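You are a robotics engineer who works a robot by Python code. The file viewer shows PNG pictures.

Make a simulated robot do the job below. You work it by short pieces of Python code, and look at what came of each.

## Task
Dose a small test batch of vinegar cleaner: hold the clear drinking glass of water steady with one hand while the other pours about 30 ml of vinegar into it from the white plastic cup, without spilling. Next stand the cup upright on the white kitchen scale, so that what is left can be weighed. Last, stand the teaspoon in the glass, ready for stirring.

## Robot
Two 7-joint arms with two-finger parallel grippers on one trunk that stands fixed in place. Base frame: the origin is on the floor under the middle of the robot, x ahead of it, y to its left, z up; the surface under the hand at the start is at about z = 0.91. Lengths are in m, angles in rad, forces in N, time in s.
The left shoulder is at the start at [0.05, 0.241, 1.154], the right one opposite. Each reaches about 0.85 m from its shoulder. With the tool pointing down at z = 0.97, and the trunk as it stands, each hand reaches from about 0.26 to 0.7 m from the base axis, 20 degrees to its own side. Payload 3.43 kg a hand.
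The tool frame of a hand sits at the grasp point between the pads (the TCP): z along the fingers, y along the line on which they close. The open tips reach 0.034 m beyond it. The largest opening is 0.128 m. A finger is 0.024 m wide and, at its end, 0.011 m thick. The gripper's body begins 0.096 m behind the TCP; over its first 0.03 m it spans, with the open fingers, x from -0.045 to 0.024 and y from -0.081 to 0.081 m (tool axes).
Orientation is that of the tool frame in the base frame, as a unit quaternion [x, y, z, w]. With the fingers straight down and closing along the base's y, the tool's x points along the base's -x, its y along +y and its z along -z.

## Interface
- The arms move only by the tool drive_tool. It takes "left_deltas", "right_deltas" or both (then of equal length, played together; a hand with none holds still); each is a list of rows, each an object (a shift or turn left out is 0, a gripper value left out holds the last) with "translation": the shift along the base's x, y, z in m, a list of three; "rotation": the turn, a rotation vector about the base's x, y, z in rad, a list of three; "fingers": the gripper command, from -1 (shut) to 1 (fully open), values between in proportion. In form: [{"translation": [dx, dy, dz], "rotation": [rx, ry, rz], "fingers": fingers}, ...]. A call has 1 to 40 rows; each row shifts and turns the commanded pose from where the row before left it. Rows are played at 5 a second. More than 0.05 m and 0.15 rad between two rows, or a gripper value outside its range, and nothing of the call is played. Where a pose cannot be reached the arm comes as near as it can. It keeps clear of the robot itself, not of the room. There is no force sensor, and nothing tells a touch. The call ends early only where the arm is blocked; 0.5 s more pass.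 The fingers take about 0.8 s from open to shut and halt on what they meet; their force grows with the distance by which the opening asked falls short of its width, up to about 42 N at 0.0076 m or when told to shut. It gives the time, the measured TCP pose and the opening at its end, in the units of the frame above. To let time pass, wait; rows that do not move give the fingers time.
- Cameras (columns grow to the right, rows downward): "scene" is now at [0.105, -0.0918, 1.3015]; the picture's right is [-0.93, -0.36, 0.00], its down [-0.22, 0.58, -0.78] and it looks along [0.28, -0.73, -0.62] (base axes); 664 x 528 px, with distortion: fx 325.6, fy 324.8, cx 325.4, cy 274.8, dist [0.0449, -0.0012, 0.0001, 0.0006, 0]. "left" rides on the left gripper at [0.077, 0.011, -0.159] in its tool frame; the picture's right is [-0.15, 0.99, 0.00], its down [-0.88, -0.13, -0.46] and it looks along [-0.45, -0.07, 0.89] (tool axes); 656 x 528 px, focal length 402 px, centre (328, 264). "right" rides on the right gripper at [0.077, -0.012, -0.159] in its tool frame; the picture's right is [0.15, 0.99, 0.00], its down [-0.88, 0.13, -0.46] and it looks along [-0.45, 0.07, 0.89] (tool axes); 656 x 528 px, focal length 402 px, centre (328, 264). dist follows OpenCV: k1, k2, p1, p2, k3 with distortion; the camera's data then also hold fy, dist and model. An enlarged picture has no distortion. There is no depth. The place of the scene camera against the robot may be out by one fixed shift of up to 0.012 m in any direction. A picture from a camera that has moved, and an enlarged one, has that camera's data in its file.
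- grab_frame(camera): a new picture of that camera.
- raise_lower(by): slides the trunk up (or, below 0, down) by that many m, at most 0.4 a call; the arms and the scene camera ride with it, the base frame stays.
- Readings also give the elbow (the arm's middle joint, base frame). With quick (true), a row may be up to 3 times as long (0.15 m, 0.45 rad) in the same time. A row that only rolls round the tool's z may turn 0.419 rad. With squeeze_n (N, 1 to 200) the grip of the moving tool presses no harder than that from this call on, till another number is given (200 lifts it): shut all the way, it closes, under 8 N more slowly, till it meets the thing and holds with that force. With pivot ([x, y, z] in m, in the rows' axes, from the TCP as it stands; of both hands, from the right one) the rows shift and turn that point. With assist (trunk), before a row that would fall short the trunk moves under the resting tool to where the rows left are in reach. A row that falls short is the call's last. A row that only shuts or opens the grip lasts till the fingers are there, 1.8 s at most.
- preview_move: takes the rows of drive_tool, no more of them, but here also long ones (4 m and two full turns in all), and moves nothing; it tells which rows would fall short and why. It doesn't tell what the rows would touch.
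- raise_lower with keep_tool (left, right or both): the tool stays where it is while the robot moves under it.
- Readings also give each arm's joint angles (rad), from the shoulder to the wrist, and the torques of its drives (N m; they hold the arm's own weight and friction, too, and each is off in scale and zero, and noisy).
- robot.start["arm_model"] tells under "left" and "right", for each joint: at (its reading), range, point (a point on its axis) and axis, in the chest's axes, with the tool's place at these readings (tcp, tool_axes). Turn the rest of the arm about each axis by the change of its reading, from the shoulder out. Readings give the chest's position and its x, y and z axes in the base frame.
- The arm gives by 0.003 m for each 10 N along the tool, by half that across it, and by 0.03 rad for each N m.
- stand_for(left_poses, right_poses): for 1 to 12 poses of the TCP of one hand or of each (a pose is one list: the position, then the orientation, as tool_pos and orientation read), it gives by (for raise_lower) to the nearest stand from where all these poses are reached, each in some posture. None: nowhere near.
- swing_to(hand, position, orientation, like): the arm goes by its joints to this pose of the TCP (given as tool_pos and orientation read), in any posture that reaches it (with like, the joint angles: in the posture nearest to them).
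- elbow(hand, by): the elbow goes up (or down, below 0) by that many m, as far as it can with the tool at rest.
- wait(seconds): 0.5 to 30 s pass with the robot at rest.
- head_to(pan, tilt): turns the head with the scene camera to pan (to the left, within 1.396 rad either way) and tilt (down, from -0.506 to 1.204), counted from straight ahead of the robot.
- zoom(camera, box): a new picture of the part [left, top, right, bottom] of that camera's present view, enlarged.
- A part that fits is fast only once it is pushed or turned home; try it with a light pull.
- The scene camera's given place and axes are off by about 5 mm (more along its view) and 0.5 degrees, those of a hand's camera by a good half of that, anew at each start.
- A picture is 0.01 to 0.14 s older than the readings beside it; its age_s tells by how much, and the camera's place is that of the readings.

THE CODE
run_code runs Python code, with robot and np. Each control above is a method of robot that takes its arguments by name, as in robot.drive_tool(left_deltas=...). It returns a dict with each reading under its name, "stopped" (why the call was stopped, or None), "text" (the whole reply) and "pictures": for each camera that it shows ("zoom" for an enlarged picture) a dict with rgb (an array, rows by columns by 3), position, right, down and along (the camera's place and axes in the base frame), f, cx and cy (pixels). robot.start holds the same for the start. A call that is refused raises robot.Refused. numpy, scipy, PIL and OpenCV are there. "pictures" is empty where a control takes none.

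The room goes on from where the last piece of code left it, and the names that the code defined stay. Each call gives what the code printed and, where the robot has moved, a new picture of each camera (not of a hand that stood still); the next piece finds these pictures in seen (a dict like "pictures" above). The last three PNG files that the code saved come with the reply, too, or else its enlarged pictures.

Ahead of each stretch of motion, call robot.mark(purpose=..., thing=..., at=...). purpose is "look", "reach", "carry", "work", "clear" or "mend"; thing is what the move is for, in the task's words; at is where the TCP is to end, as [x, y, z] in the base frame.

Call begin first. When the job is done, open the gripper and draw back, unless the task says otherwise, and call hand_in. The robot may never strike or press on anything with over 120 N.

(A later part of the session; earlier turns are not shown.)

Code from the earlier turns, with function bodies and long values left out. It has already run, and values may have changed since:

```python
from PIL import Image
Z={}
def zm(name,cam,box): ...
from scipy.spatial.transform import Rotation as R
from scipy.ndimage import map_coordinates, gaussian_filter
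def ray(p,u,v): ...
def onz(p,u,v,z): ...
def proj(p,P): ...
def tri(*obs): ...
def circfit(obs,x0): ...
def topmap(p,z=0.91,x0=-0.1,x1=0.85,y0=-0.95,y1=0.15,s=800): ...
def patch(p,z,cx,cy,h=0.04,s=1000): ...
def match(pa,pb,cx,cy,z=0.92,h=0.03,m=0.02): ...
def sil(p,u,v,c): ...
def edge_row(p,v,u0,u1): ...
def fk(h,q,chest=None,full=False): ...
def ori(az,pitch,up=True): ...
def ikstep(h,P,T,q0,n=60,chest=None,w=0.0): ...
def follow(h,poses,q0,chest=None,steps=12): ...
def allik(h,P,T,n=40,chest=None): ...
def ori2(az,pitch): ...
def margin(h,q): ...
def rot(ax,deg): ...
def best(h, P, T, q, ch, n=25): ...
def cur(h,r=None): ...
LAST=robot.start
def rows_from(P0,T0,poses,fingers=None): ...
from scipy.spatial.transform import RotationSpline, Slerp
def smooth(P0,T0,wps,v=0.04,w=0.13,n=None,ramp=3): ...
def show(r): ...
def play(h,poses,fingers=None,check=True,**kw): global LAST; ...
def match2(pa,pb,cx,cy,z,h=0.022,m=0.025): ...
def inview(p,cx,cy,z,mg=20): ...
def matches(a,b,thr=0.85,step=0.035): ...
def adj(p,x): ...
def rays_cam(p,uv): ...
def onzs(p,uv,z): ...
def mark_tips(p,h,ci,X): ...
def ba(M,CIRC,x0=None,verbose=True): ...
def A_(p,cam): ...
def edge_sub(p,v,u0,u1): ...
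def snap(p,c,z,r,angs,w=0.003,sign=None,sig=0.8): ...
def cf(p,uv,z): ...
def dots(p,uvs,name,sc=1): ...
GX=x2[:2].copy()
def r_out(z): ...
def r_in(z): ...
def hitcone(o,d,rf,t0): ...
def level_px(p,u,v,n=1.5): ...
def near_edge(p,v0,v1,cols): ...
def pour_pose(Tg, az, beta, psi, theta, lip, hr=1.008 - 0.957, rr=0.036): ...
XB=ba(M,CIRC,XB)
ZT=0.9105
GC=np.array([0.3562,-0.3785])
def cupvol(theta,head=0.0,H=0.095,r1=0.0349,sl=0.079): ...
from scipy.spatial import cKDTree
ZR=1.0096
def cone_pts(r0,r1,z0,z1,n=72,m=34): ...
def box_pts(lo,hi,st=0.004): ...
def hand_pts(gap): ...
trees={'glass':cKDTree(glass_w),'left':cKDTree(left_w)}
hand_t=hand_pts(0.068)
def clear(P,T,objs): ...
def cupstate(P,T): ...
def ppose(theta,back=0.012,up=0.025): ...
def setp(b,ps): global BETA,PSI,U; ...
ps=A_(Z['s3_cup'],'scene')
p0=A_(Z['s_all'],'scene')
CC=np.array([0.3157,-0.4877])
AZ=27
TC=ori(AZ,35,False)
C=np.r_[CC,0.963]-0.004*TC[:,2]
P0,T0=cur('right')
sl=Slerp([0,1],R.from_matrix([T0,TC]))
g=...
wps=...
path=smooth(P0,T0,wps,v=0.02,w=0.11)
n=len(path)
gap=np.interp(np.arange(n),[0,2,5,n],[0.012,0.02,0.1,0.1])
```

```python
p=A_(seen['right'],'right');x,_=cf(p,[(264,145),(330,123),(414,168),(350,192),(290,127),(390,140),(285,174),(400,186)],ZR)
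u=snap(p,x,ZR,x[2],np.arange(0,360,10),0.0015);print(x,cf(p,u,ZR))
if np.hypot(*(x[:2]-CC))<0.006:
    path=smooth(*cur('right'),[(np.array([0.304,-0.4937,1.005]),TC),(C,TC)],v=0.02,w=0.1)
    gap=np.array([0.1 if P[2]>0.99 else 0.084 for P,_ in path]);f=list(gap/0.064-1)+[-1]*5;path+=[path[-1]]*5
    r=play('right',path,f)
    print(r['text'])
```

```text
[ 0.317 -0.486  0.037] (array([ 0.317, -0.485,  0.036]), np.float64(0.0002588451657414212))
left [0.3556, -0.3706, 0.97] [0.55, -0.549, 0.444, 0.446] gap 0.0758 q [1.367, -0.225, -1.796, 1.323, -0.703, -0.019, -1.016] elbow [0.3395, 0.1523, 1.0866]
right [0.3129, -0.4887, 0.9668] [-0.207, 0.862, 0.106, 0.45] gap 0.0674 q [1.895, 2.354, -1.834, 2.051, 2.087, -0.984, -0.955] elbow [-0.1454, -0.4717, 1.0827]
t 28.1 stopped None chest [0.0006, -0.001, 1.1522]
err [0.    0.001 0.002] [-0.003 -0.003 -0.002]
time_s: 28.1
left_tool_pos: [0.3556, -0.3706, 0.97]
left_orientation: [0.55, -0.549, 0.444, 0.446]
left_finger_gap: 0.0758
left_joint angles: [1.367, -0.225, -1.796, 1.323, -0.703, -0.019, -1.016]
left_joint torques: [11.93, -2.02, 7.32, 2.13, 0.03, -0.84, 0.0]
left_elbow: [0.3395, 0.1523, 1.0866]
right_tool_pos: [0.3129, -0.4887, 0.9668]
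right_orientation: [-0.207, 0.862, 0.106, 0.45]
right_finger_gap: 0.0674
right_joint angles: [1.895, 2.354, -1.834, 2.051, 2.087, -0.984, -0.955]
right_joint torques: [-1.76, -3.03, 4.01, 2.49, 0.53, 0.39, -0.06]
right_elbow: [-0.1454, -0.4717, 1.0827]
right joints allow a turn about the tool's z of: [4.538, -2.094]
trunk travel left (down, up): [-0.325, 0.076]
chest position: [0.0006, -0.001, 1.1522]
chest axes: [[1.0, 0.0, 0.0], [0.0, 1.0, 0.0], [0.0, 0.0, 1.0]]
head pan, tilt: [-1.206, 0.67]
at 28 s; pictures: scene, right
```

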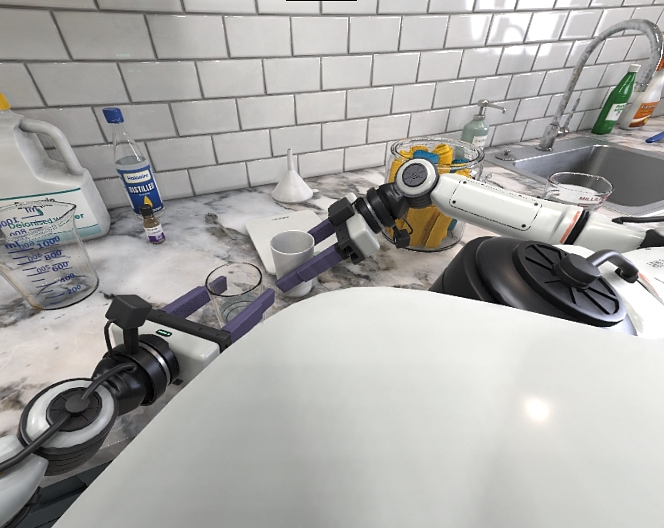

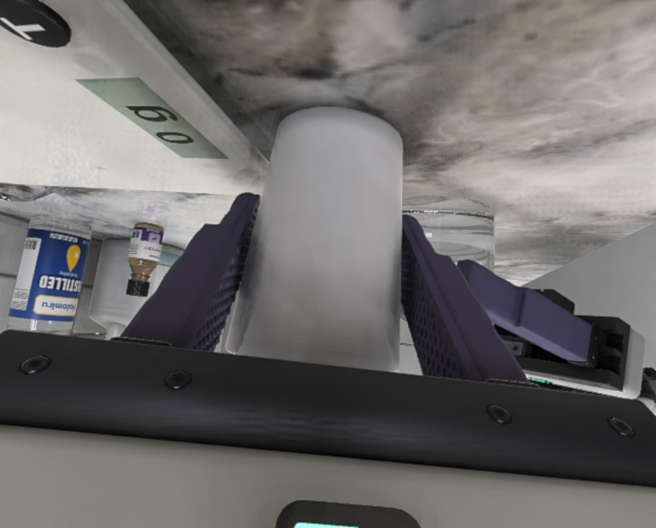

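```python
Rg=seen['right'];Pg,Tg=cur('right')
Lg=robot.zoom(camera='left',box=[305,45,470,235])['pictures']['zoom']
def fitrim(p,c,n,r=0.0366,w=0.002,angs=np.arange(0,360,8)):
    g=gaussian_filter(p['rgb'].astype(float).mean(2),0.8);n=n/np.linalg.norm(n);e1=np.cross(n,[0.3,0.9,0.1]);e1/=np.linalg.norm(e1);e2=np.cross(n,e1)
    a=np.radians(angs);return proj(p,c+r*(np.cos(a)[:,None]*e1+np.sin(a)[:,None]*e2))
pl=A_(Lg,'left');dots(pl,[fitrim(pl,np.r_[CC,ZR],np.array([0,0,1.]))],'a.png')
path=smooth(Pg,Tg,[(Pg+[-0.001,0.001,0.03],Tg)],v=0.01)
robot.mark(purpose='carry',thing='white plastic cup',at=[0.372,-0.45,1.035])
r=play('right',path)
```

```text
left [0.3556, -0.3706, 0.97] [0.55, -0.549, 0.444, 0.446] gap 0.0758 q [1.367, -0.225, -1.796, 1.325, -0.703, -0.019, -1.016] elbow [0.3395, 0.1523, 1.0866]
right [0.3118, -0.4886, 0.9948] [-0.207, 0.863, 0.106, 0.448] gap 0.0674 q [1.869, 2.344, -1.73, 2.07, 2.11, -1.03, -0.888] elbow [-0.1403, -0.4793, 1.0884]
t 29.6 stopped None chest [0.0007, -0.0011, 1.1522]
err [-0.    -0.001 -0.002] [-0.001  0.004  0.   ]
at 30 s; pictures: scene, right, a.png
```

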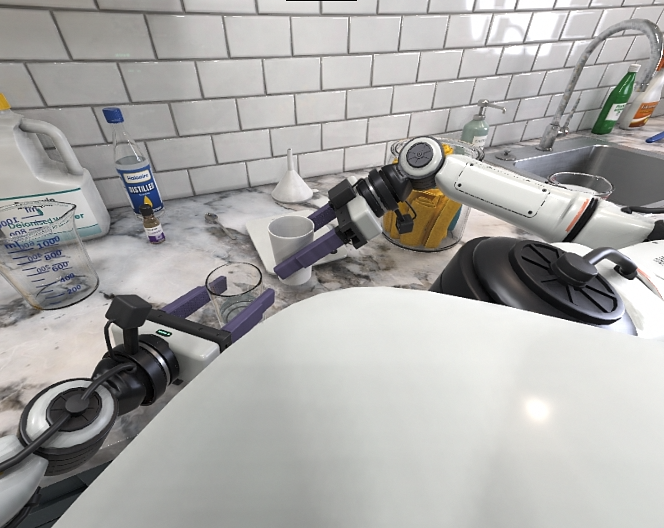

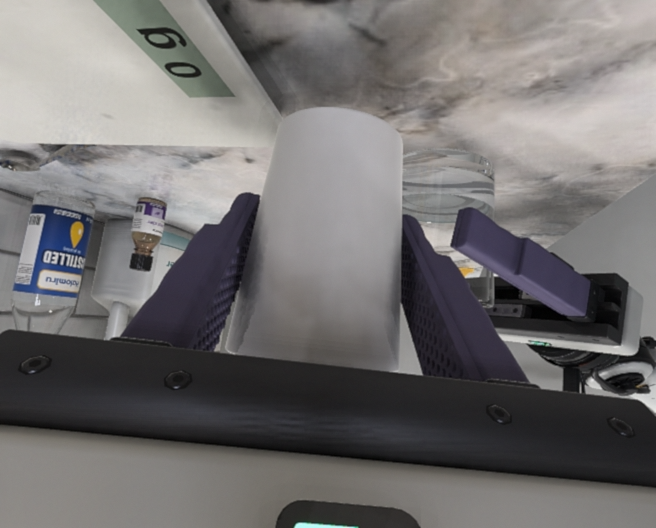

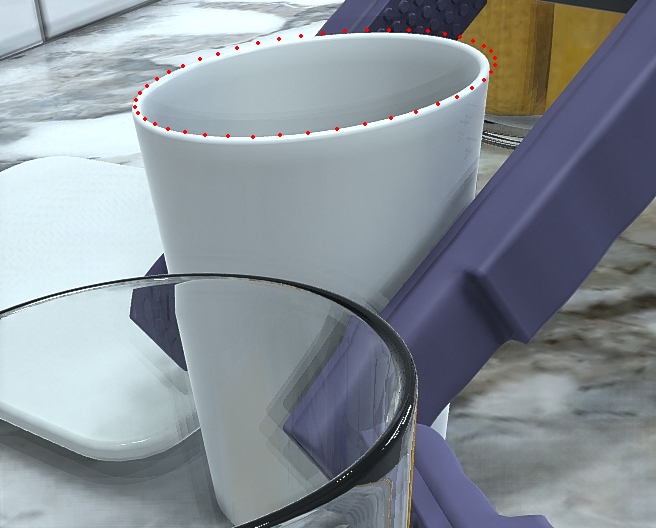

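```python
trees.pop('cup',None)
cup_w=cone_pts(0.029,0.0368,ZT,ZR)+np.r_[CC+[0.0005,0.0005],0]
cup_t=(cup_w-Pg)@Tg;rimc_t=(np.r_[CC+[0.0005,0.0005],ZR]-Pg)@Tg;axis_t=np.array([0,0,1.])@Tg
q0=np.array(LAST['right_joint angles']);P1,T1=cur('right')
for b,ps in ((35,105),(28,100),(22,96)):
    setp(b,ps)
    cl=[clear(*ppose(th,0.013,0.028),{'cup':cup_t,'hand':hand_t}) for th in (54,62)]
    o=follow('right',[ppose(20,0.03,0.07),ppose(50,.014,.035),ppose(64,.013,.028)],q0,None,5)
    print(b,ps,{k:min(c[k] for c in cl) for k in ('cup-glass','cup-left','hand-glass','hand-left')},o[-1][0],round(margin('right',o[-1][0]),2))
setp(28,100)
P50,T50=ppose(51,0.014,0.035)
sl=Slerp([0,1],R.from_matrix([T1,T50]))
wps=[(np.array([0.333,-0.492,1.03]),sl(0.15).as_matrix()),(np.array([0.36,-0.476,1.047]),sl(0.6).as_matrix()),(P50,T50)]
path=smooth(P1,T1,wps,v=0.014,w=0.075,ramp=4)
cl=[clear(P,T,{'cup':cup_t,'hand':hand_t}) for P,T in path]
mn={k:min(c[k] for c in cl) for k in cl[0]};print(len(path),mn,[cupstate(*a)[0] for a in path])
print(robot.preview_move(right_deltas=rows_from(P1,T1,path+[ppose(60),ppose(66)]))['text'])
if min(mn['cup-glass'],mn['hand-glass'],mn['hand-left'])>0.01:
    robot.mark(purpose='carry',thing='white plastic cup',at=P50.tolist())
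    r=play('right',path)
    print(cupstate(*cur('right')))
    Lp=robot.grab_frame(camera='left')['pictures']['left'];Image.fromarray(Lp['rgb']).save('a.png')
```

```text
35 105 {'cup-glass': 0.009, 'cup-left': 0.039, 'hand-glass': 0.011, 'hand-left': 0.039} [ 1.887  1.809 -1.472  2.296  1.45  -1.488 -1.041] 0.22
28 100 {'cup-glass': 0.009, 'cup-left': 0.042, 'hand-glass': 0.014, 'hand-left': 0.034} [ 1.884  1.725 -1.452  2.252  1.475 -1.624 -0.998] 0.26
22 96 {'cup-glass': 0.009, 'cup-left': 0.044, 'hand-glass': 0.017, 'hand-left': 0.031} [ 1.885  1.656 -1.448  2.205  1.504 -1.727 -0.97 ] 0.28
20 {'cup_z': 0.94, 'cup-glass': 0.014, 'cup-left': 0.045, 'hand_z': 0.967, 'hand-glass': 0.013, 'hand-left': 0.027} [0.45, 1.24, 2.62, 4.75, 7.94, 11.35, 14.74, 18.13, 21.5, 24.86, 28.21, 31.54, 34.85, 38.14, 41.4, 44.63, 47.43, 49.42, 50.61, 51.0]
every row is in reach
left [0.3556, -0.3707, 0.97] [0.55, -0.549, 0.444, 0.446] gap 0.0758 q [1.367, -0.225, -1.796, 1.323, -0.703, -0.019, -1.016] elbow [0.3395, 0.1523, 1.0866]
right [0.3664, -0.4481, 1.0395] [-0.649, 0.734, -0.101, 0.173] gap 0.0674 q [1.693, 1.775, -1.302, 2.107, 1.691, -1.518, -1.096] elbow [0.0062, -0.5495, 1.1524]
t 33.9 stopped None chest [0.0006, -0.0011, 1.1522]
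err [-0.001  0.002  0.   ] [-0.    -0.005 -0.002]
(51.06, 100.1, array([ 0.358, -0.391,  1.036]))
at 34 s; pictures: scene, right, a.png
```

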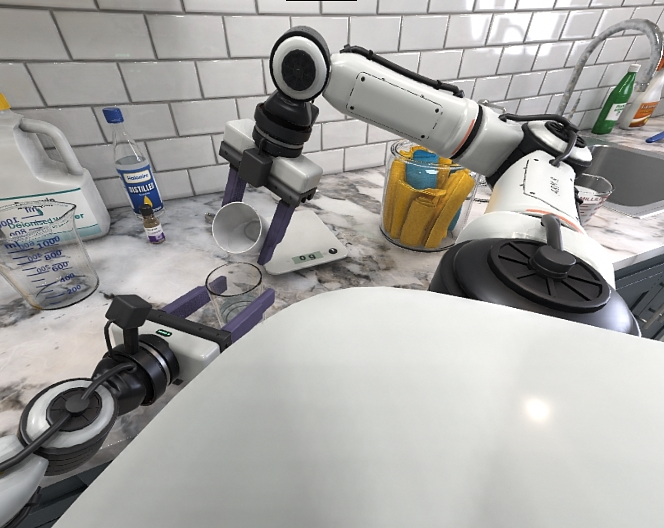

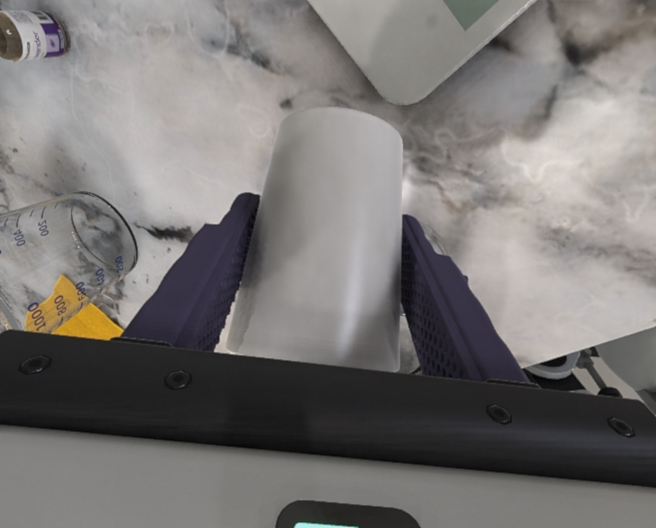

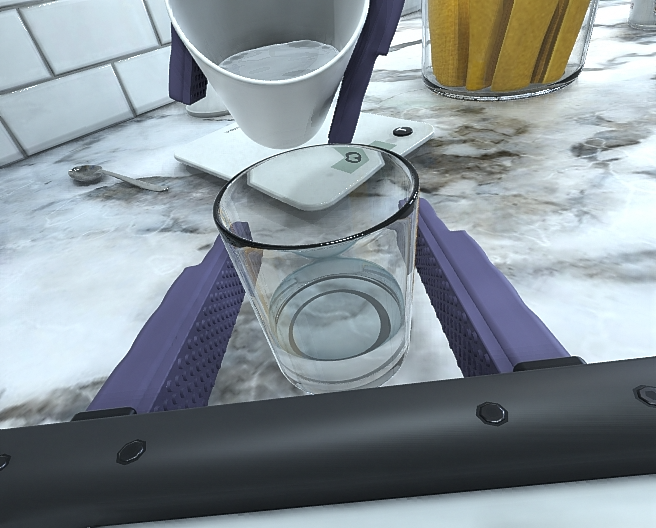

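```python
def rimnow():
    P,T=cur('right');return P+T@rimc_t,T@axis_t
c,nrm=rimnow()
zl=robot.zoom(camera='left',box=[150,0,400,200])['pictures']['zoom'];zs=robot.zoom(camera='scene',box=[185,190,305,330])['pictures']['zoom']
lip=cupstate(*cur('right'))[2]
drop=np.array([np.r_[lip[:2],z] for z in np.linspace(lip[2],0.94,12)])
for z,cam,nm in ((zl,'left','a.png'),(zs,'scene','b.png')):
    p=A_(z,cam);dots(p,[fitrim(p,c,nrm),fitrim(p,np.r_[GC,1.001],np.array([0,0,1.]),0.0395),proj(p,drop)],nm)
def level(name=None,guess=0.9393):
    z=robot.zoom(camera='left',box=[255,255,425,385])['pictures']['zoom']
    p=adj(z,XL0);g=gaussian_filter(p['rgb'].astype(float).mean(2),(0.8,2))
    # score each height along the near edge
    cols=np.arange(200,460,20);vs=np.arange(150,480,10)
    tab=np.array([[level_px(p,u,v) for v in vs] for u in cols]);hs=np.arange(0.936,0.956,0.0001);gy=np.gradient(g,axis=0)
    VV=np.array([np.interp(hs,tab[i][::-1],vs[::-1]) for i in range(len(cols))])
    sc_=np.median(map_coordinates(gy,[VV,np.repeat(cols[:,None],len(hs),1)],order=1),axis=0);k=sc_.argmax()
    if name: dots(p,[np.c_[cols,VV[:,k]]],name)
    return hs[k],sc_[k]
XL0=XB[:18].reshape(3,6)[1].copy()
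pp=adj(robot.zoom(camera='left',box=[200,135,440,400])['pictures']['zoom'],XL0)
u2=snap(pp,GX,1.001,0.0395,np.arange(0,360,10),0.002,1);xg,e=cf(pp,u2,1.001);print(xg.round(4).tolist(),e);GX=xg[:2]
LV0,s=level('c.png');print(LV0,s)
def dose(h): return np.pi*(r_in((h+LV0)/2))**2*(h-LV0)*1e6
print(r_in(LV0),dose(LV0+0.008))
```

```text
[0.357, -0.3787, 0.0394] 0.00029763725487793463
0.9403999999999996 27.52595464550027
0.03411999999999998 29.602910902237138
at 34 s; pictures: a.png, b.png, c.png
```

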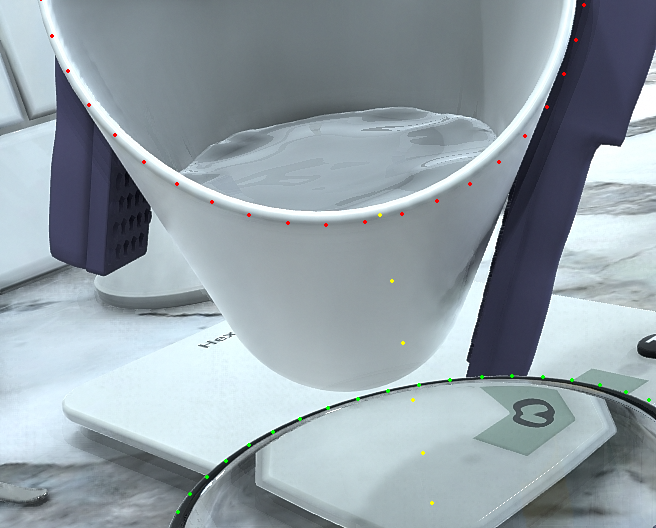

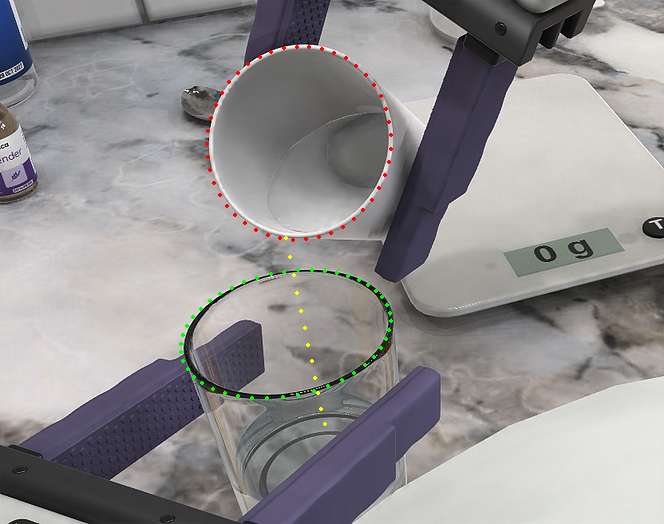

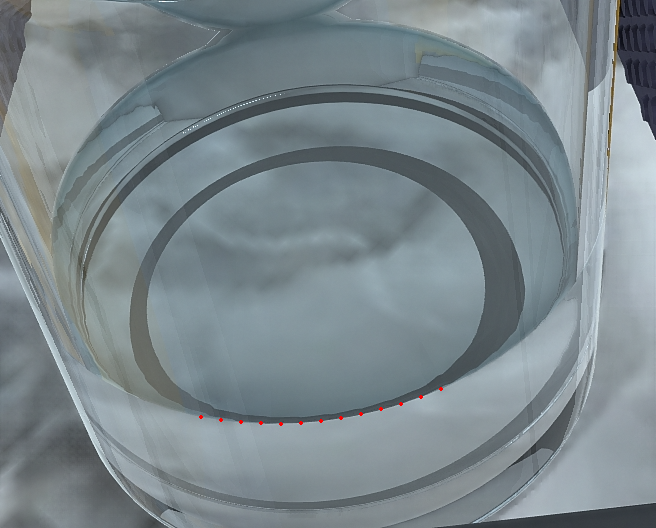

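```python
ths=[52,53.5,55,56.5,58,59.2,60]
ups=np.linspace(0.034,0.027,len(ths))
path=[ppose(t,0.013,u) for t,u in zip(ths,ups)];path+=[path[-1]]*2
robot.mark(purpose='work',thing='white plastic cup',at=ppose(62,0.013,0.026)[0].tolist())
r=play('right',path);print(cupstate(*cur('right')))
g=robot.grab_frame(camera='left');Image.fromarray(g['pictures']['left']['rgb']).save('a.png')
h,s=level('b.png');print(h,s,dose(h))
```

```text
left [0.3556, -0.3707, 0.97] [-0.549, 0.55, -0.444, -0.446] gap 0.0758 q [1.367, -0.225, -1.796, 1.323, -0.703, -0.019, -1.016] elbow [0.3395, 0.1523, 1.0866]
right [0.3682, -0.4464, 1.0409] [-0.661, 0.722, -0.163, 0.127] gap 0.0674 q [1.677, 1.738, -1.269, 2.203, 1.55, -1.573, -1.025] elbow [0.0181, -0.5481, 1.1531]
t 36.4 stopped None chest [0.0006, -0.0011, 1.1522]
err [0.002 0.001 0.   ] [-0.003  0.008  0.001]
(60.09, 99.8, array([ 0.36 , -0.39 ,  1.028]))
0.9419999999999994 16.030107197219174 5.8655072966278095
at 37 s; pictures: scene, right, a.png, b.png
```

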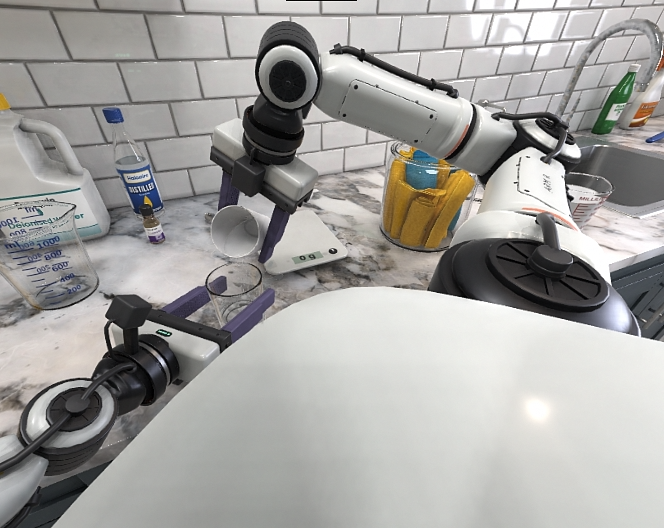

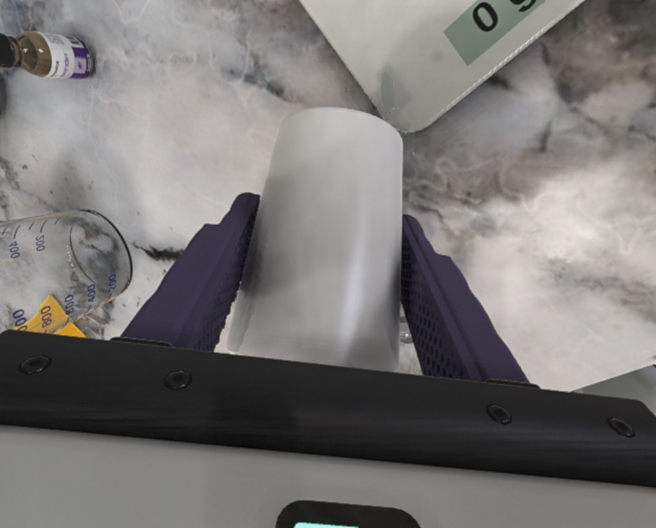

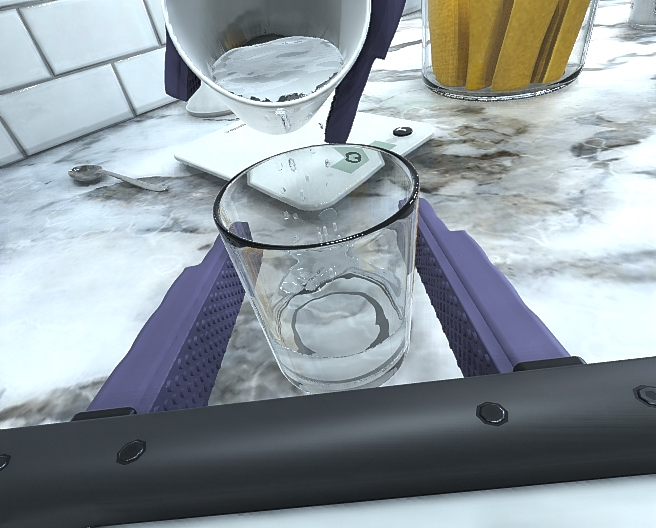

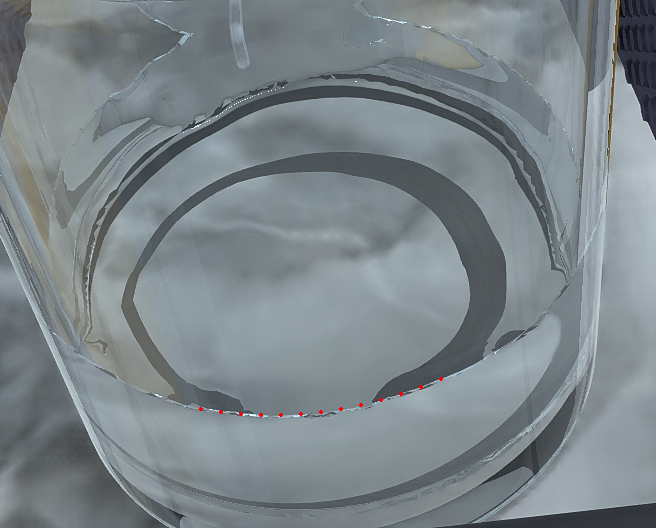

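```python
h,s=level('b.png');print(h,s,dose(h))
z=robot.zoom(camera='left',box=[170,20,450,280]);print(z['text']);Image.fromarray(z['pictures']['zoom']['rgb']).save('a.png')
z=robot.zoom(camera='scene',box=[185,190,325,340]);Image.fromarray(z['pictures']['zoom']['rgb']).save('c.png')
```

```text
0.9428999999999993 12.635602028041571 9.176932267626894
2.03 times; it has an f, cx and cy of its own
at 43 s; pictures: b.png, a.png, c.png
```

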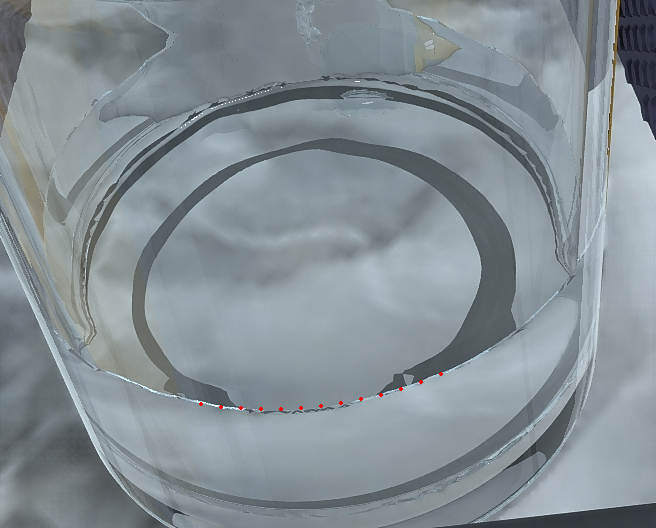

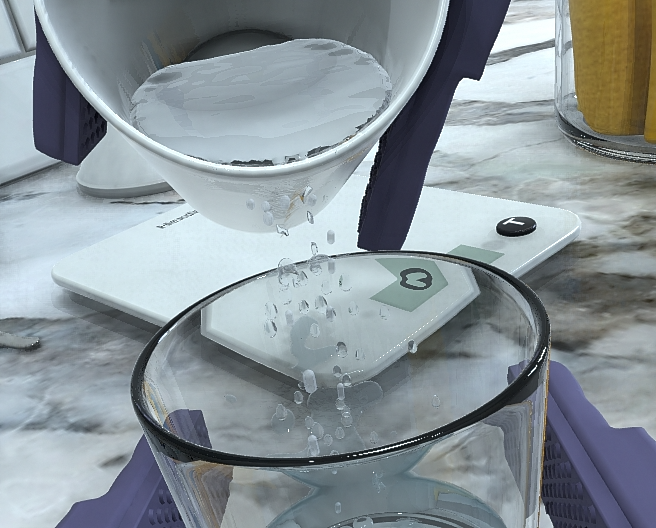

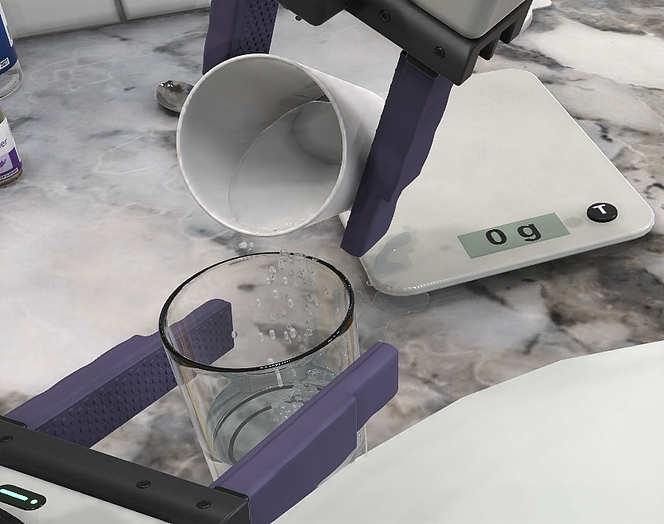

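```python
Zs=z['pictures']['zoom']
Image.fromarray(Zs['rgb']).crop((220,190,460,340)).resize((1200,750),Image.BICUBIC).save('d.png')
Image.open('a.png').crop((200,130,440,450)).resize((840,1120),Image.BICUBIC).save('e.png')
Image.fromarray(seen['right']['rgb']).crop((340,60,460,160)).resize((840,700),Image.BICUBIC).save('f.png')
ps=A_(Zs,'scene')
for uv in ((405,232),(416,245),(412,262),(385,285),(375,272),(385,245)): print(onz(ps,*uv,0.926))
for uv in ((430,298),(420,310),(395,316),(375,305)): print(onz(ps,*uv,0.9105))
```

```text
[ 0.381 -0.543  0.926]
[ 0.37  -0.534  0.926]
[ 0.364 -0.519  0.926]
[ 0.368 -0.495  0.926]
[ 0.379 -0.503  0.926]
[ 0.386 -0.527  0.926]
[ 0.351 -0.511  0.91 ]
[ 0.351 -0.5    0.91 ]
[ 0.361 -0.49   0.91 ]
[ 0.376 -0.495  0.91 ]
at 43 s; pictures: d.png, e.png, f.png
```

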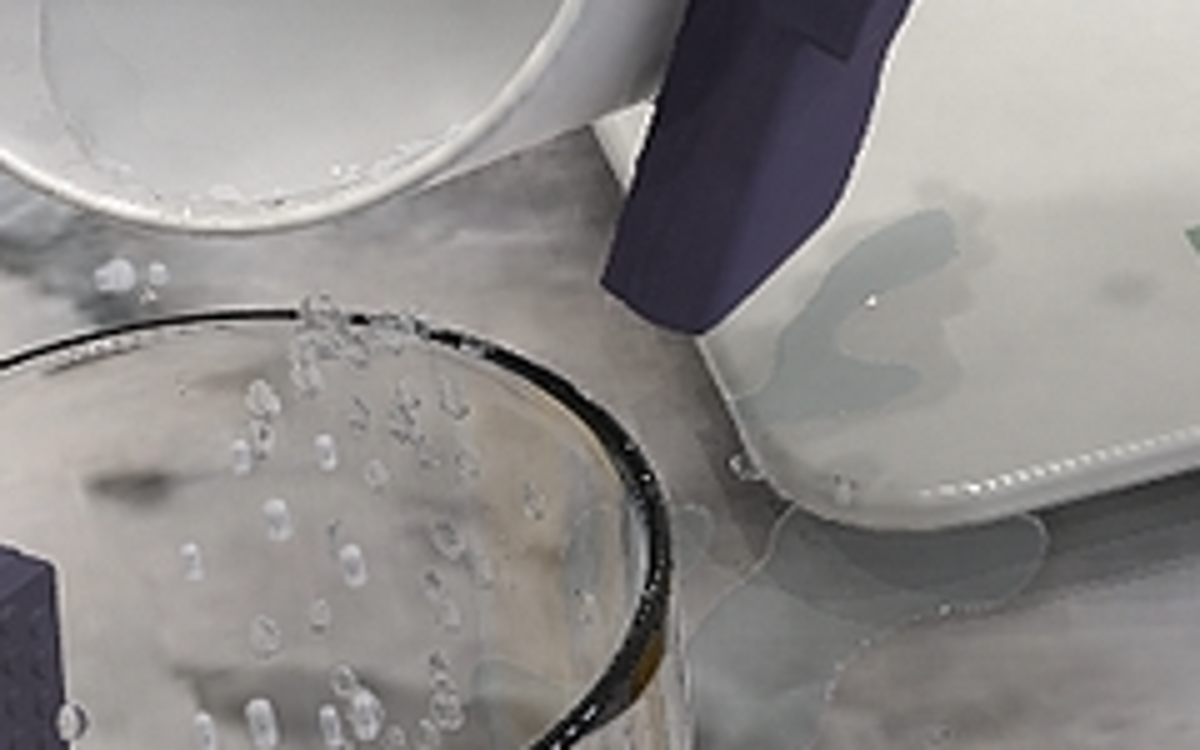

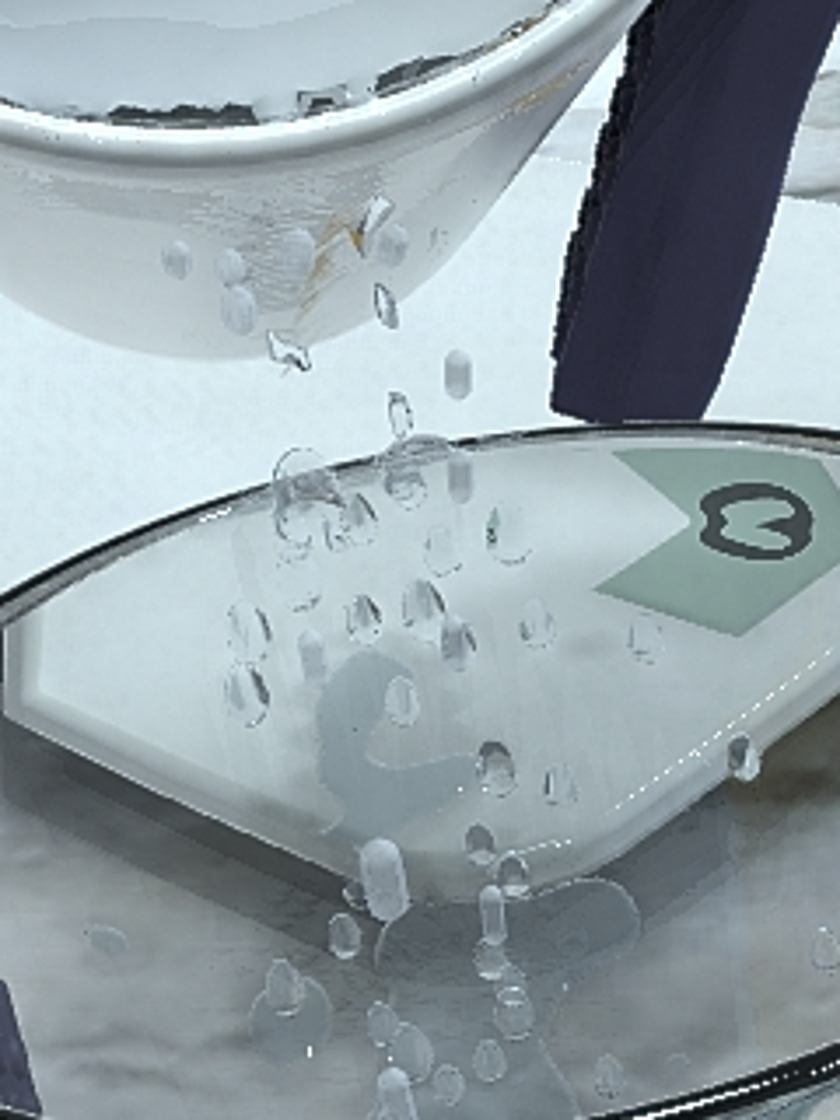

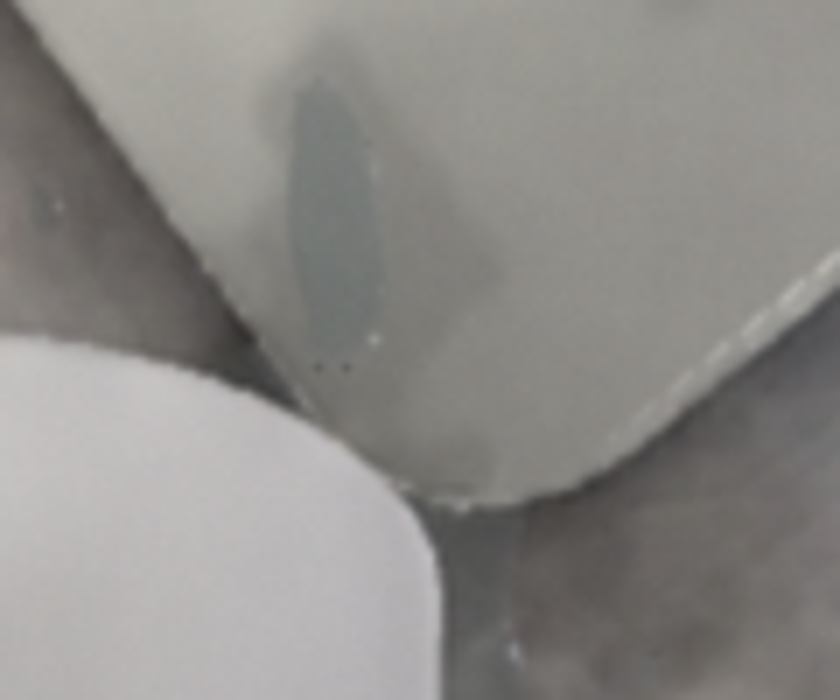

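```python
cup_f=(cone_pts(0.029,0.0368,ZT,ZR,180,100)+np.r_[CC+[0.0005,0.0005],0]-Pg)@Tg
trees['glass']=cKDTree(np.vstack([cone_pts(0.035,0.0395,ZT,1.001,120,40),cone_pts(0.037,0.0395,1.001,1.001,240,3)])+np.r_[GC,0])
for back in (-0.005,-0.012,-0.018):
  for th in (55,61,68):
    for up in (0.022,0.028,0.034,0.04):
        c=clear(*ppose(th,back,up),{'cup':cup_f,'hand':hand_t});print(back,th,up,{k:c[k] for k in ('cup-glass','hand-glass','hand-left')})
```

```text
-0.005 55 0.022 {'cup-glass': 0.0, 'hand-glass': 0.0, 'hand-left': 0.02}
-0.005 55 0.028 {'cup-glass': 0.001, 'hand-glass': 0.0, 'hand-left': 0.023}
-0.005 55 0.034 {'cup-glass': 0.006, 'hand-glass': 0.001, 'hand-left': 0.027}
-0.005 55 0.04 {'cup-glass': 0.011, 'hand-glass': 0.001, 'hand-left': 0.031}
-0.005 61 0.022 {'cup-glass': 0.001, 'hand-glass': 0.001, 'hand-left': 0.024}
-0.005 61 0.028 {'cup-glass': 0.006, 'hand-glass': 0.001, 'hand-left': 0.027}
-0.005 61 0.034 {'cup-glass': 0.012, 'hand-glass': 0.002, 'hand-left': 0.031}
-0.005 61 0.04 {'cup-glass': 0.017, 'hand-glass': 0.005, 'hand-left': 0.036}
-0.005 68 0.022 {'cup-glass': 0.007, 'hand-glass': 0.004, 'hand-left': 0.029}
-0.005 68 0.028 {'cup-glass': 0.013, 'hand-glass': 0.004, 'hand-left': 0.033}
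-0.005 68 0.034 {'cup-glass': 0.018, 'hand-glass': 0.007, 'hand-left': 0.037}
-0.005 68 0.04 {'cup-glass': 0.024, 'hand-glass': 0.011, 'hand-left': 0.042}
-0.012 55 0.022 {'cup-glass': 0.0, 'hand-glass': 0.0, 'hand-left': 0.017}
-0.012 55 0.028 {'cup-glass': 0.0, 'hand-glass': 0.0, 'hand-left': 0.02}
-0.012 55 0.034 {'cup-glass': 0.002, 'hand-glass': 0.0, 'hand-left': 0.025}
-0.012 55 0.04 {'cup-glass': 0.008, 'hand-glass': 0.0, 'hand-left': 0.029}
-0.012 61 0.022 {'cup-glass': 0.0, 'hand-glass': 0.0, 'hand-left': 0.02}
-0.012 61 0.028 {'cup-glass': 0.003, 'hand-glass': 0.0, 'hand-left': 0.024}
-0.012 61 0.034 {'cup-glass': 0.009, 'hand-glass': 0.001, 'hand-left': 0.029}
-0.012 61 0.04 {'cup-glass': 0.014, 'hand-glass': 0.003, 'hand-left': 0.034}
-0.012 68 0.022 {'cup-glass': 0.005, 'hand-glass': 0.0, 'hand-left': 0.025}
-0.012 68 0.028 {'cup-glass': 0.01, 'hand-glass': 0.001, 'hand-left': 0.029}
-0.012 68 0.034 {'cup-glass': 0.016, 'hand-glass': 0.003, 'hand-left': 0.034}
-0.012 68 0.04 {'cup-glass': 0.022, 'hand-glass': 0.008, 'hand-left': 0.039}
-0.018 55 0.022 {'cup-glass': 0.0, 'hand-glass': 0.0, 'hand-left': 0.016}
-0.018 55 0.028 {'cup-glass': 0.0, 'hand-glass': 0.0, 'hand-left': 0.019}
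-0.018 55 0.034 {'cup-glass': 0.0, 'hand-glass': 0.001, 'hand-left': 0.023}
-0.018 55 0.04 {'cup-glass': 0.005, 'hand-glass': 0.001, 'hand-left': 0.028}
-0.018 61 0.022 {'cup-glass': 0.0, 'hand-glass': 0.0, 'hand-left': 0.019}
-0.018 61 0.028 {'cup-glass': 0.001, 'hand-glass': 0.0, 'hand-left': 0.023}
-0.018 61 0.034 {'cup-glass': 0.006, 'hand-glass': 0.0, 'hand-left': 0.027}
-0.018 61 0.04 {'cup-glass': 0.012, 'hand-glass': 0.003, 'hand-left': 0.032}
-0.018 68 0.022 {'cup-glass': 0.003, 'hand-glass': 0.001, 'hand-left': 0.023}
-0.018 68 0.028 {'cup-glass': 0.009, 'hand-glass': 0.001, 'hand-left': 0.027}
-0.018 68 0.034 {'cup-glass': 0.014, 'hand-glass': 0.002, 'hand-left': 0.032}
-0.018 68 0.04 {'cup-glass': 0.02, 'hand-glass': 0.008, 'hand-left': 0.037}
at 43 s; pictures: none, as the robot has not moved
```

```python
q0=np.array(LAST['right_joint angles'])
for b in (-5,5,12,20):
  for ps in (b+72,b+85,b+100):
    setp(b,ps)
    cl=[clear(*ppose(th,-0.012,up),{'cup':cup_t,'hand':hand_t}) for th,up in ((55,0.037),(61,0.031),(69,0.024))]
    o=follow('right',[ppose(55,-.012,.037),ppose(70,-.012,.024)],q0,None,5)
    print(b,ps,{k:[c[k] for c in cl] for k in ('cup-glass','hand-glass','hand-left')},o[-1][0],round(margin('right',o[-1][0]),2),round(o[-1][1],3))
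```

```text
-5 67 {'cup-glass': [0.005, 0.006, 0.008], 'hand-glass': [0.01, 0.01, 0.012], 'hand-left': [0.037, 0.036, 0.037]} [ 2.32   1.279 -2.032  1.963  1.785 -1.997 -0.575] 0.01 0.0
-5 80 {'cup-glass': [0.005, 0.006, 0.008], 'hand-glass': [0.01, 0.01, 0.012], 'hand-left': [0.036, 0.036, 0.036]} [ 2.251  1.287 -1.946  1.981  1.722 -1.997 -0.794] 0.01 0.0
-5 95 {'cup-glass': [0.005, 0.006, 0.008], 'hand-glass': [0.01, 0.01, 0.012], 'hand-left': [0.033, 0.033, 0.033]} [ 2.13   1.302 -1.797  2.004  1.651 -1.997 -1.046] 0.01 0.0
5 77 {'cup-glass': [0.005, 0.006, 0.008], 'hand-glass': [0.01, 0.01, 0.012], 'hand-left': [0.032, 0.031, 0.031]} [ 2.118  1.371 -1.743  2.105  1.627 -1.997 -0.622] 0.01 0.0
5 90 {'cup-glass': [0.005, 0.006, 0.008], 'hand-glass': [0.01, 0.01, 0.012], 'hand-left': [0.034, 0.033, 0.034]} [ 1.875  1.393 -1.469  2.116  1.569 -1.997 -0.862] 0.01 0.0
5 105 {'cup-glass': [0.005, 0.006, 0.008], 'hand-glass': [0.01, 0.01, 0.012], 'hand-left': [0.037, 0.037, 0.038]} [ 1.703  1.411 -1.278  2.123  1.533 -1.96  -1.139] 0.05 0.0
12 84 {'cup-glass': [0.005, 0.006, 0.008], 'hand-glass': [0.006, 0.005, 0.007], 'hand-left': [0.028, 0.027, 0.028]} [ 1.699  1.435 -1.266  2.2    1.517 -1.993 -0.68 ] 0.01 0.0
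12 97 {'cup-glass': [0.005, 0.006, 0.008], 'hand-glass': [0.006, 0.005, 0.007], 'hand-left': [0.03, 0.029, 0.03]} [ 1.689  1.47  -1.253  2.201  1.506 -1.917 -0.933] 0.09 0.0
12 112 {'cup-glass': [0.005, 0.006, 0.008], 'hand-glass': [0.006, 0.005, 0.007], 'hand-left': [0.035, 0.035, 0.037]} [ 1.688  1.504 -1.253  2.19   1.517 -1.826 -1.221] 0.18 0.0
20 92 {'cup-glass': [0.005, 0.006, 0.008], 'hand-glass': [0.001, 0.0, 0.002], 'hand-left': [0.025, 0.024, 0.024]} [ 1.678  1.535 -1.239  2.297  1.453 -1.856 -0.76 ] 0.15 0.0
20 105 {'cup-glass': [0.005, 0.006, 0.008], 'hand-glass': [0.001, 0.001, 0.002], 'hand-left': [0.029, 0.029, 0.03]} [ 1.682  1.584 -1.245  2.28   1.474 -1.751 -1.026] 0.23 0.0
20 120 {'cup-glass': [0.005, 0.006, 0.008], 'hand-glass': [0.001, 0.001, 0.002], 'hand-left': [0.036, 0.037, 0.039]} [ 1.685  1.622 -1.257  2.243  1.525 -1.644 -1.333] 0.27 0.0
at 43 s; pictures: none, as the robot has not moved
```

```python
def pp2(th,back,up,b,ps):
    setp(b,ps);return ppose(th,back,up)
keys=[(57,0.011,0.033,26,100.5),(55.5,0.008,0.038,21,102),(55,0.003,0.04,15,104.5),(55,-0.003,0.04,10,106.5),(55,-0.008,0.039,7,107.5),(55,-0.011,0.038,6,108)]
path=[pp2(*k) for k in keys]
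cl=[clear(P,T,{'cup':cup_t,'hand':hand_t}) for P,T in path];print([(c['cup-glass'],c['hand-glass']) for c in cl])
assert min(min(c['cup-glass'],c['hand-glass']) for c in cl)>0.004
robot.mark(purpose='work',thing='white plastic cup',at=path[-1][0].tolist())
r=play('right',path,check=False);print(cupstate(*cur('right')))
```

```text
[(0.015, 0.015), (0.016, 0.014), (0.015, 0.014), (0.012, 0.013), (0.009, 0.012), (0.006, 0.011)]
left [0.3556, -0.3707, 0.97] [-0.549, 0.55, -0.444, -0.446] gap 0.0758 q [1.351, -0.225, -1.792, 1.318, -0.712, -0.014, -1.023] elbow [0.3398, 0.1543, 1.0881]
right [0.3695, -0.4251, 1.0475] [0.791, -0.61, 0.027, -0.038] gap 0.0674 q [1.663, 1.484, -1.246, 1.951, 1.723, -1.862, -1.33] elbow [0.0942, -0.5483, 1.165]
t 44.7 stopped None chest [-0.0002, -0.0002, 1.156]
err [-0.001 -0.002  0.001] [ 0.001 -0.004  0.001]
(55.03, 108.2, array([ 0.352, -0.37 ,  1.04 ]))
at 45 s; pictures: scene, right
```

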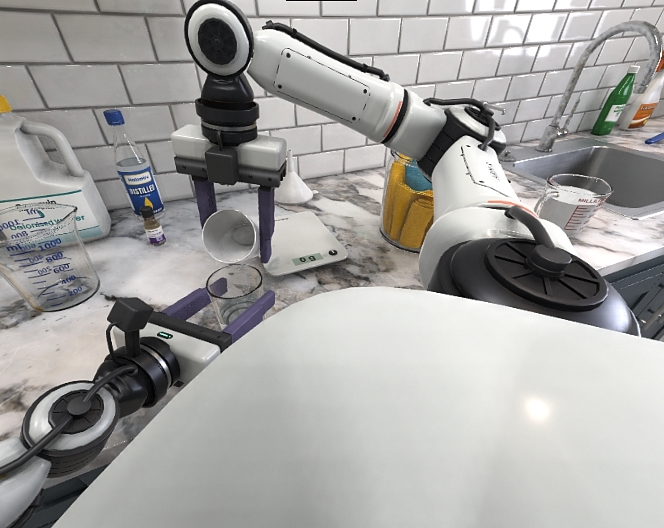

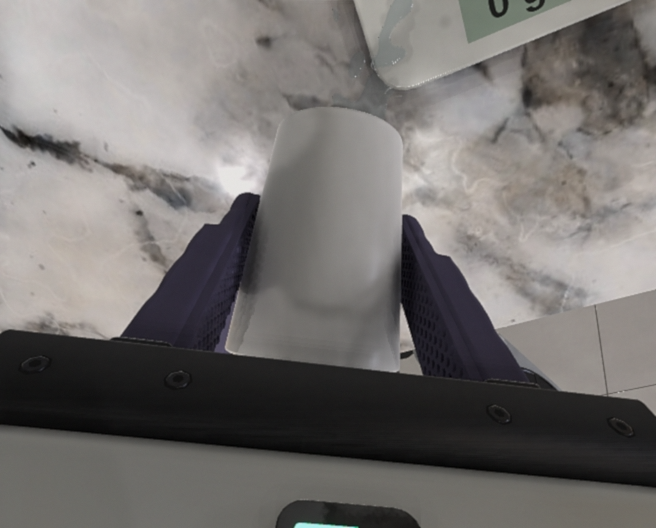

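```python
h,s=level('b.png');print(h,s,dose(h))
c,nrm=rimnow();lip=cupstate(*cur('right'))[2]
zl=robot.zoom(camera='left',box=[170,0,450,280])['pictures']['zoom'];zs=robot.zoom(camera='scene',box=[190,195,310,335])['pictures']['zoom']
drop=np.array([np.r_[lip[:2],z] for z in np.linspace(lip[2],0.94,12)])
for z,cam,nm in ((zl,'left','a.png'),(zs,'scene','c.png')):
    p=A_(z,cam);dots(p,[fitrim(p,c,nrm,angs=np.arange(0,360,20)),proj(p,drop)],nm)
```

```text
0.9425999999999993 24.575302571968216 8.072156997084678
at 47 s; pictures: b.png, a.png, c.png
```

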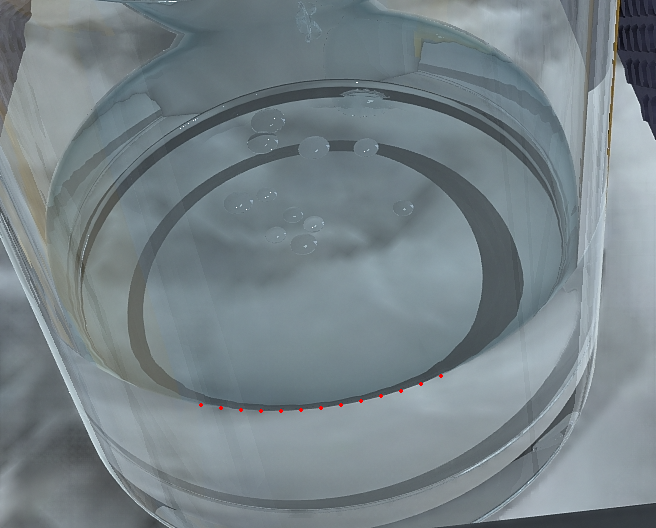

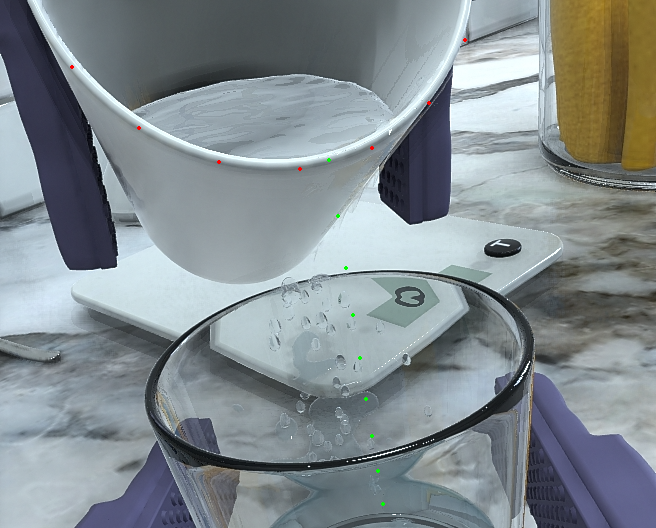

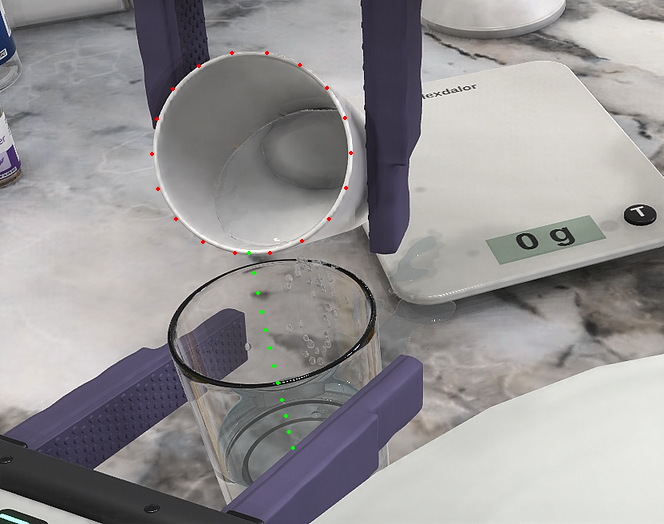

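```python
import os,glob
fs=sorted(glob.glob('*zoom*.png'),key=os.path.getmtime);print(fs[-16:]);print(Image.open(fs[-1]).info)
def outline(c,nrm,zlev,n=120):
    nrm=nrm/np.linalg.norm(nrm);e1=np.cross(nrm,[0,0,1.]);e1/=np.linalg.norm(e1);e2=np.cross(nrm,e1);out=[]
    for a in np.linspace(0,2*np.pi,n,endpoint=False):
        d=np.cos(a)*e1+np.sin(a)*e2
        h=(zlev-c[2]-0.0349*d[2])/(nrm[2]+0.079*d[2])
        if -0.095<h<0: out.append(c+nrm*h+(0.0349+0.079*h)*d)
    return np.array(out)
p=A_(zs,'scene');zlip=c[2]-0.0349*np.sqrt(1-nrm[2]**2)
heads=(-0.002,-0.004,-0.006)
print([(h_,round(cupvol(55.03,h_),1)) for h_ in heads])
dots(p,[proj(p,outline(c,nrm,zlip+h_,40)) for h_ in heads],'a.png',3)
Image.open('a.png').crop((420,130,1120,800)).resize((1050,1005),Image.BICUBIC).save('a.png')
zs55=zs;zl55=zl;c55,n55=c,nrm
```

```text
[]
Traceback (most recent call last):
  File "code51", line 3, in <module>
    fs=sorted(glob.glob('*zoom*.png'),key=os.path.getmtime);print(fs[-16:]);print(Image.open(fs[-1]).info)
                                                                                             ~~^^^^
IndexError: list index out of range
at 47 s; pictures: none, as the robot has not moved
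```

```python
def outline(c,nrm,zlev,n=120):
    nrm=nrm/np.linalg.norm(nrm);e1=np.cross(nrm,[0,0,1.]);e1/=np.linalg.norm(e1);e2=np.cross(nrm,e1);out=[]
    for a in np.linspace(0,2*np.pi,n,endpoint=False):
        d=np.cos(a)*e1+np.sin(a)*e2
        h=(zlev-c[2]-0.0349*d[2])/(nrm[2]+0.079*d[2])
        if -0.095<h<0: out.append(c+nrm*h+(0.0349+0.079*h)*d)
    return np.array(out)
p=A_(zs,'scene');zlip=c[2]-0.0349*np.sqrt(1-nrm[2]**2)
heads=(-0.002,-0.004,-0.006)
print([(h_,round(cupvol(55.03,h_),1)) for h_ in heads])
dots(p,[proj(p,outline(c,nrm,zlip+h_,40)) for h_ in heads],'a.png',3)
Image.open('a.png').crop((420,130,1120,800)).resize((1050,1005),Image.BICUBIC).save('a.png')
zs55=zs;zl55=zl;c55,n55=c,nrm
p=A_(zl,'left')
dots(p,[proj(p,outline(c,nrm,zlip+h_,60)) for h_ in heads],'b.png',3)
Image.open('b.png').crop((300,100,1350,560)).save('b.png')
# the same at 51 deg before the pour
T51=R.from_quat([-0.649,0.734,-0.101,0.173]).as_matrix();c51=np.array([0.3664,-0.4481,1.0395])+T51@rimc_t;n51=T51@axis_t
zl51=c51[2]-0.0349*np.sqrt(1-n51[2]**2);print([(h_,round(cupvol(51.06,h_),1)) for h_ in (-0.004,-0.006,-0.008)])
p=A_(Lp,'left');dots(p,[proj(p,outline(c51,n51,zl51+h_,60)) for h_ in (-0.004,-0.006,-0.008)],'c.png',7)
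Image.open('c.png').crop((200*7,20*7,360*7,100*7)).save('c.png')
```

```text
[(-0.002, np.float64(117.8)), (-0.004, np.float64(107.4)), (-0.006, np.float64(97.2))]
[(-0.004, np.float64(127.5)), (-0.006, np.float64(117.9)), (-0.008, np.float64(108.4))]
at 47 s; pictures: a.png, b.png, c.png
```

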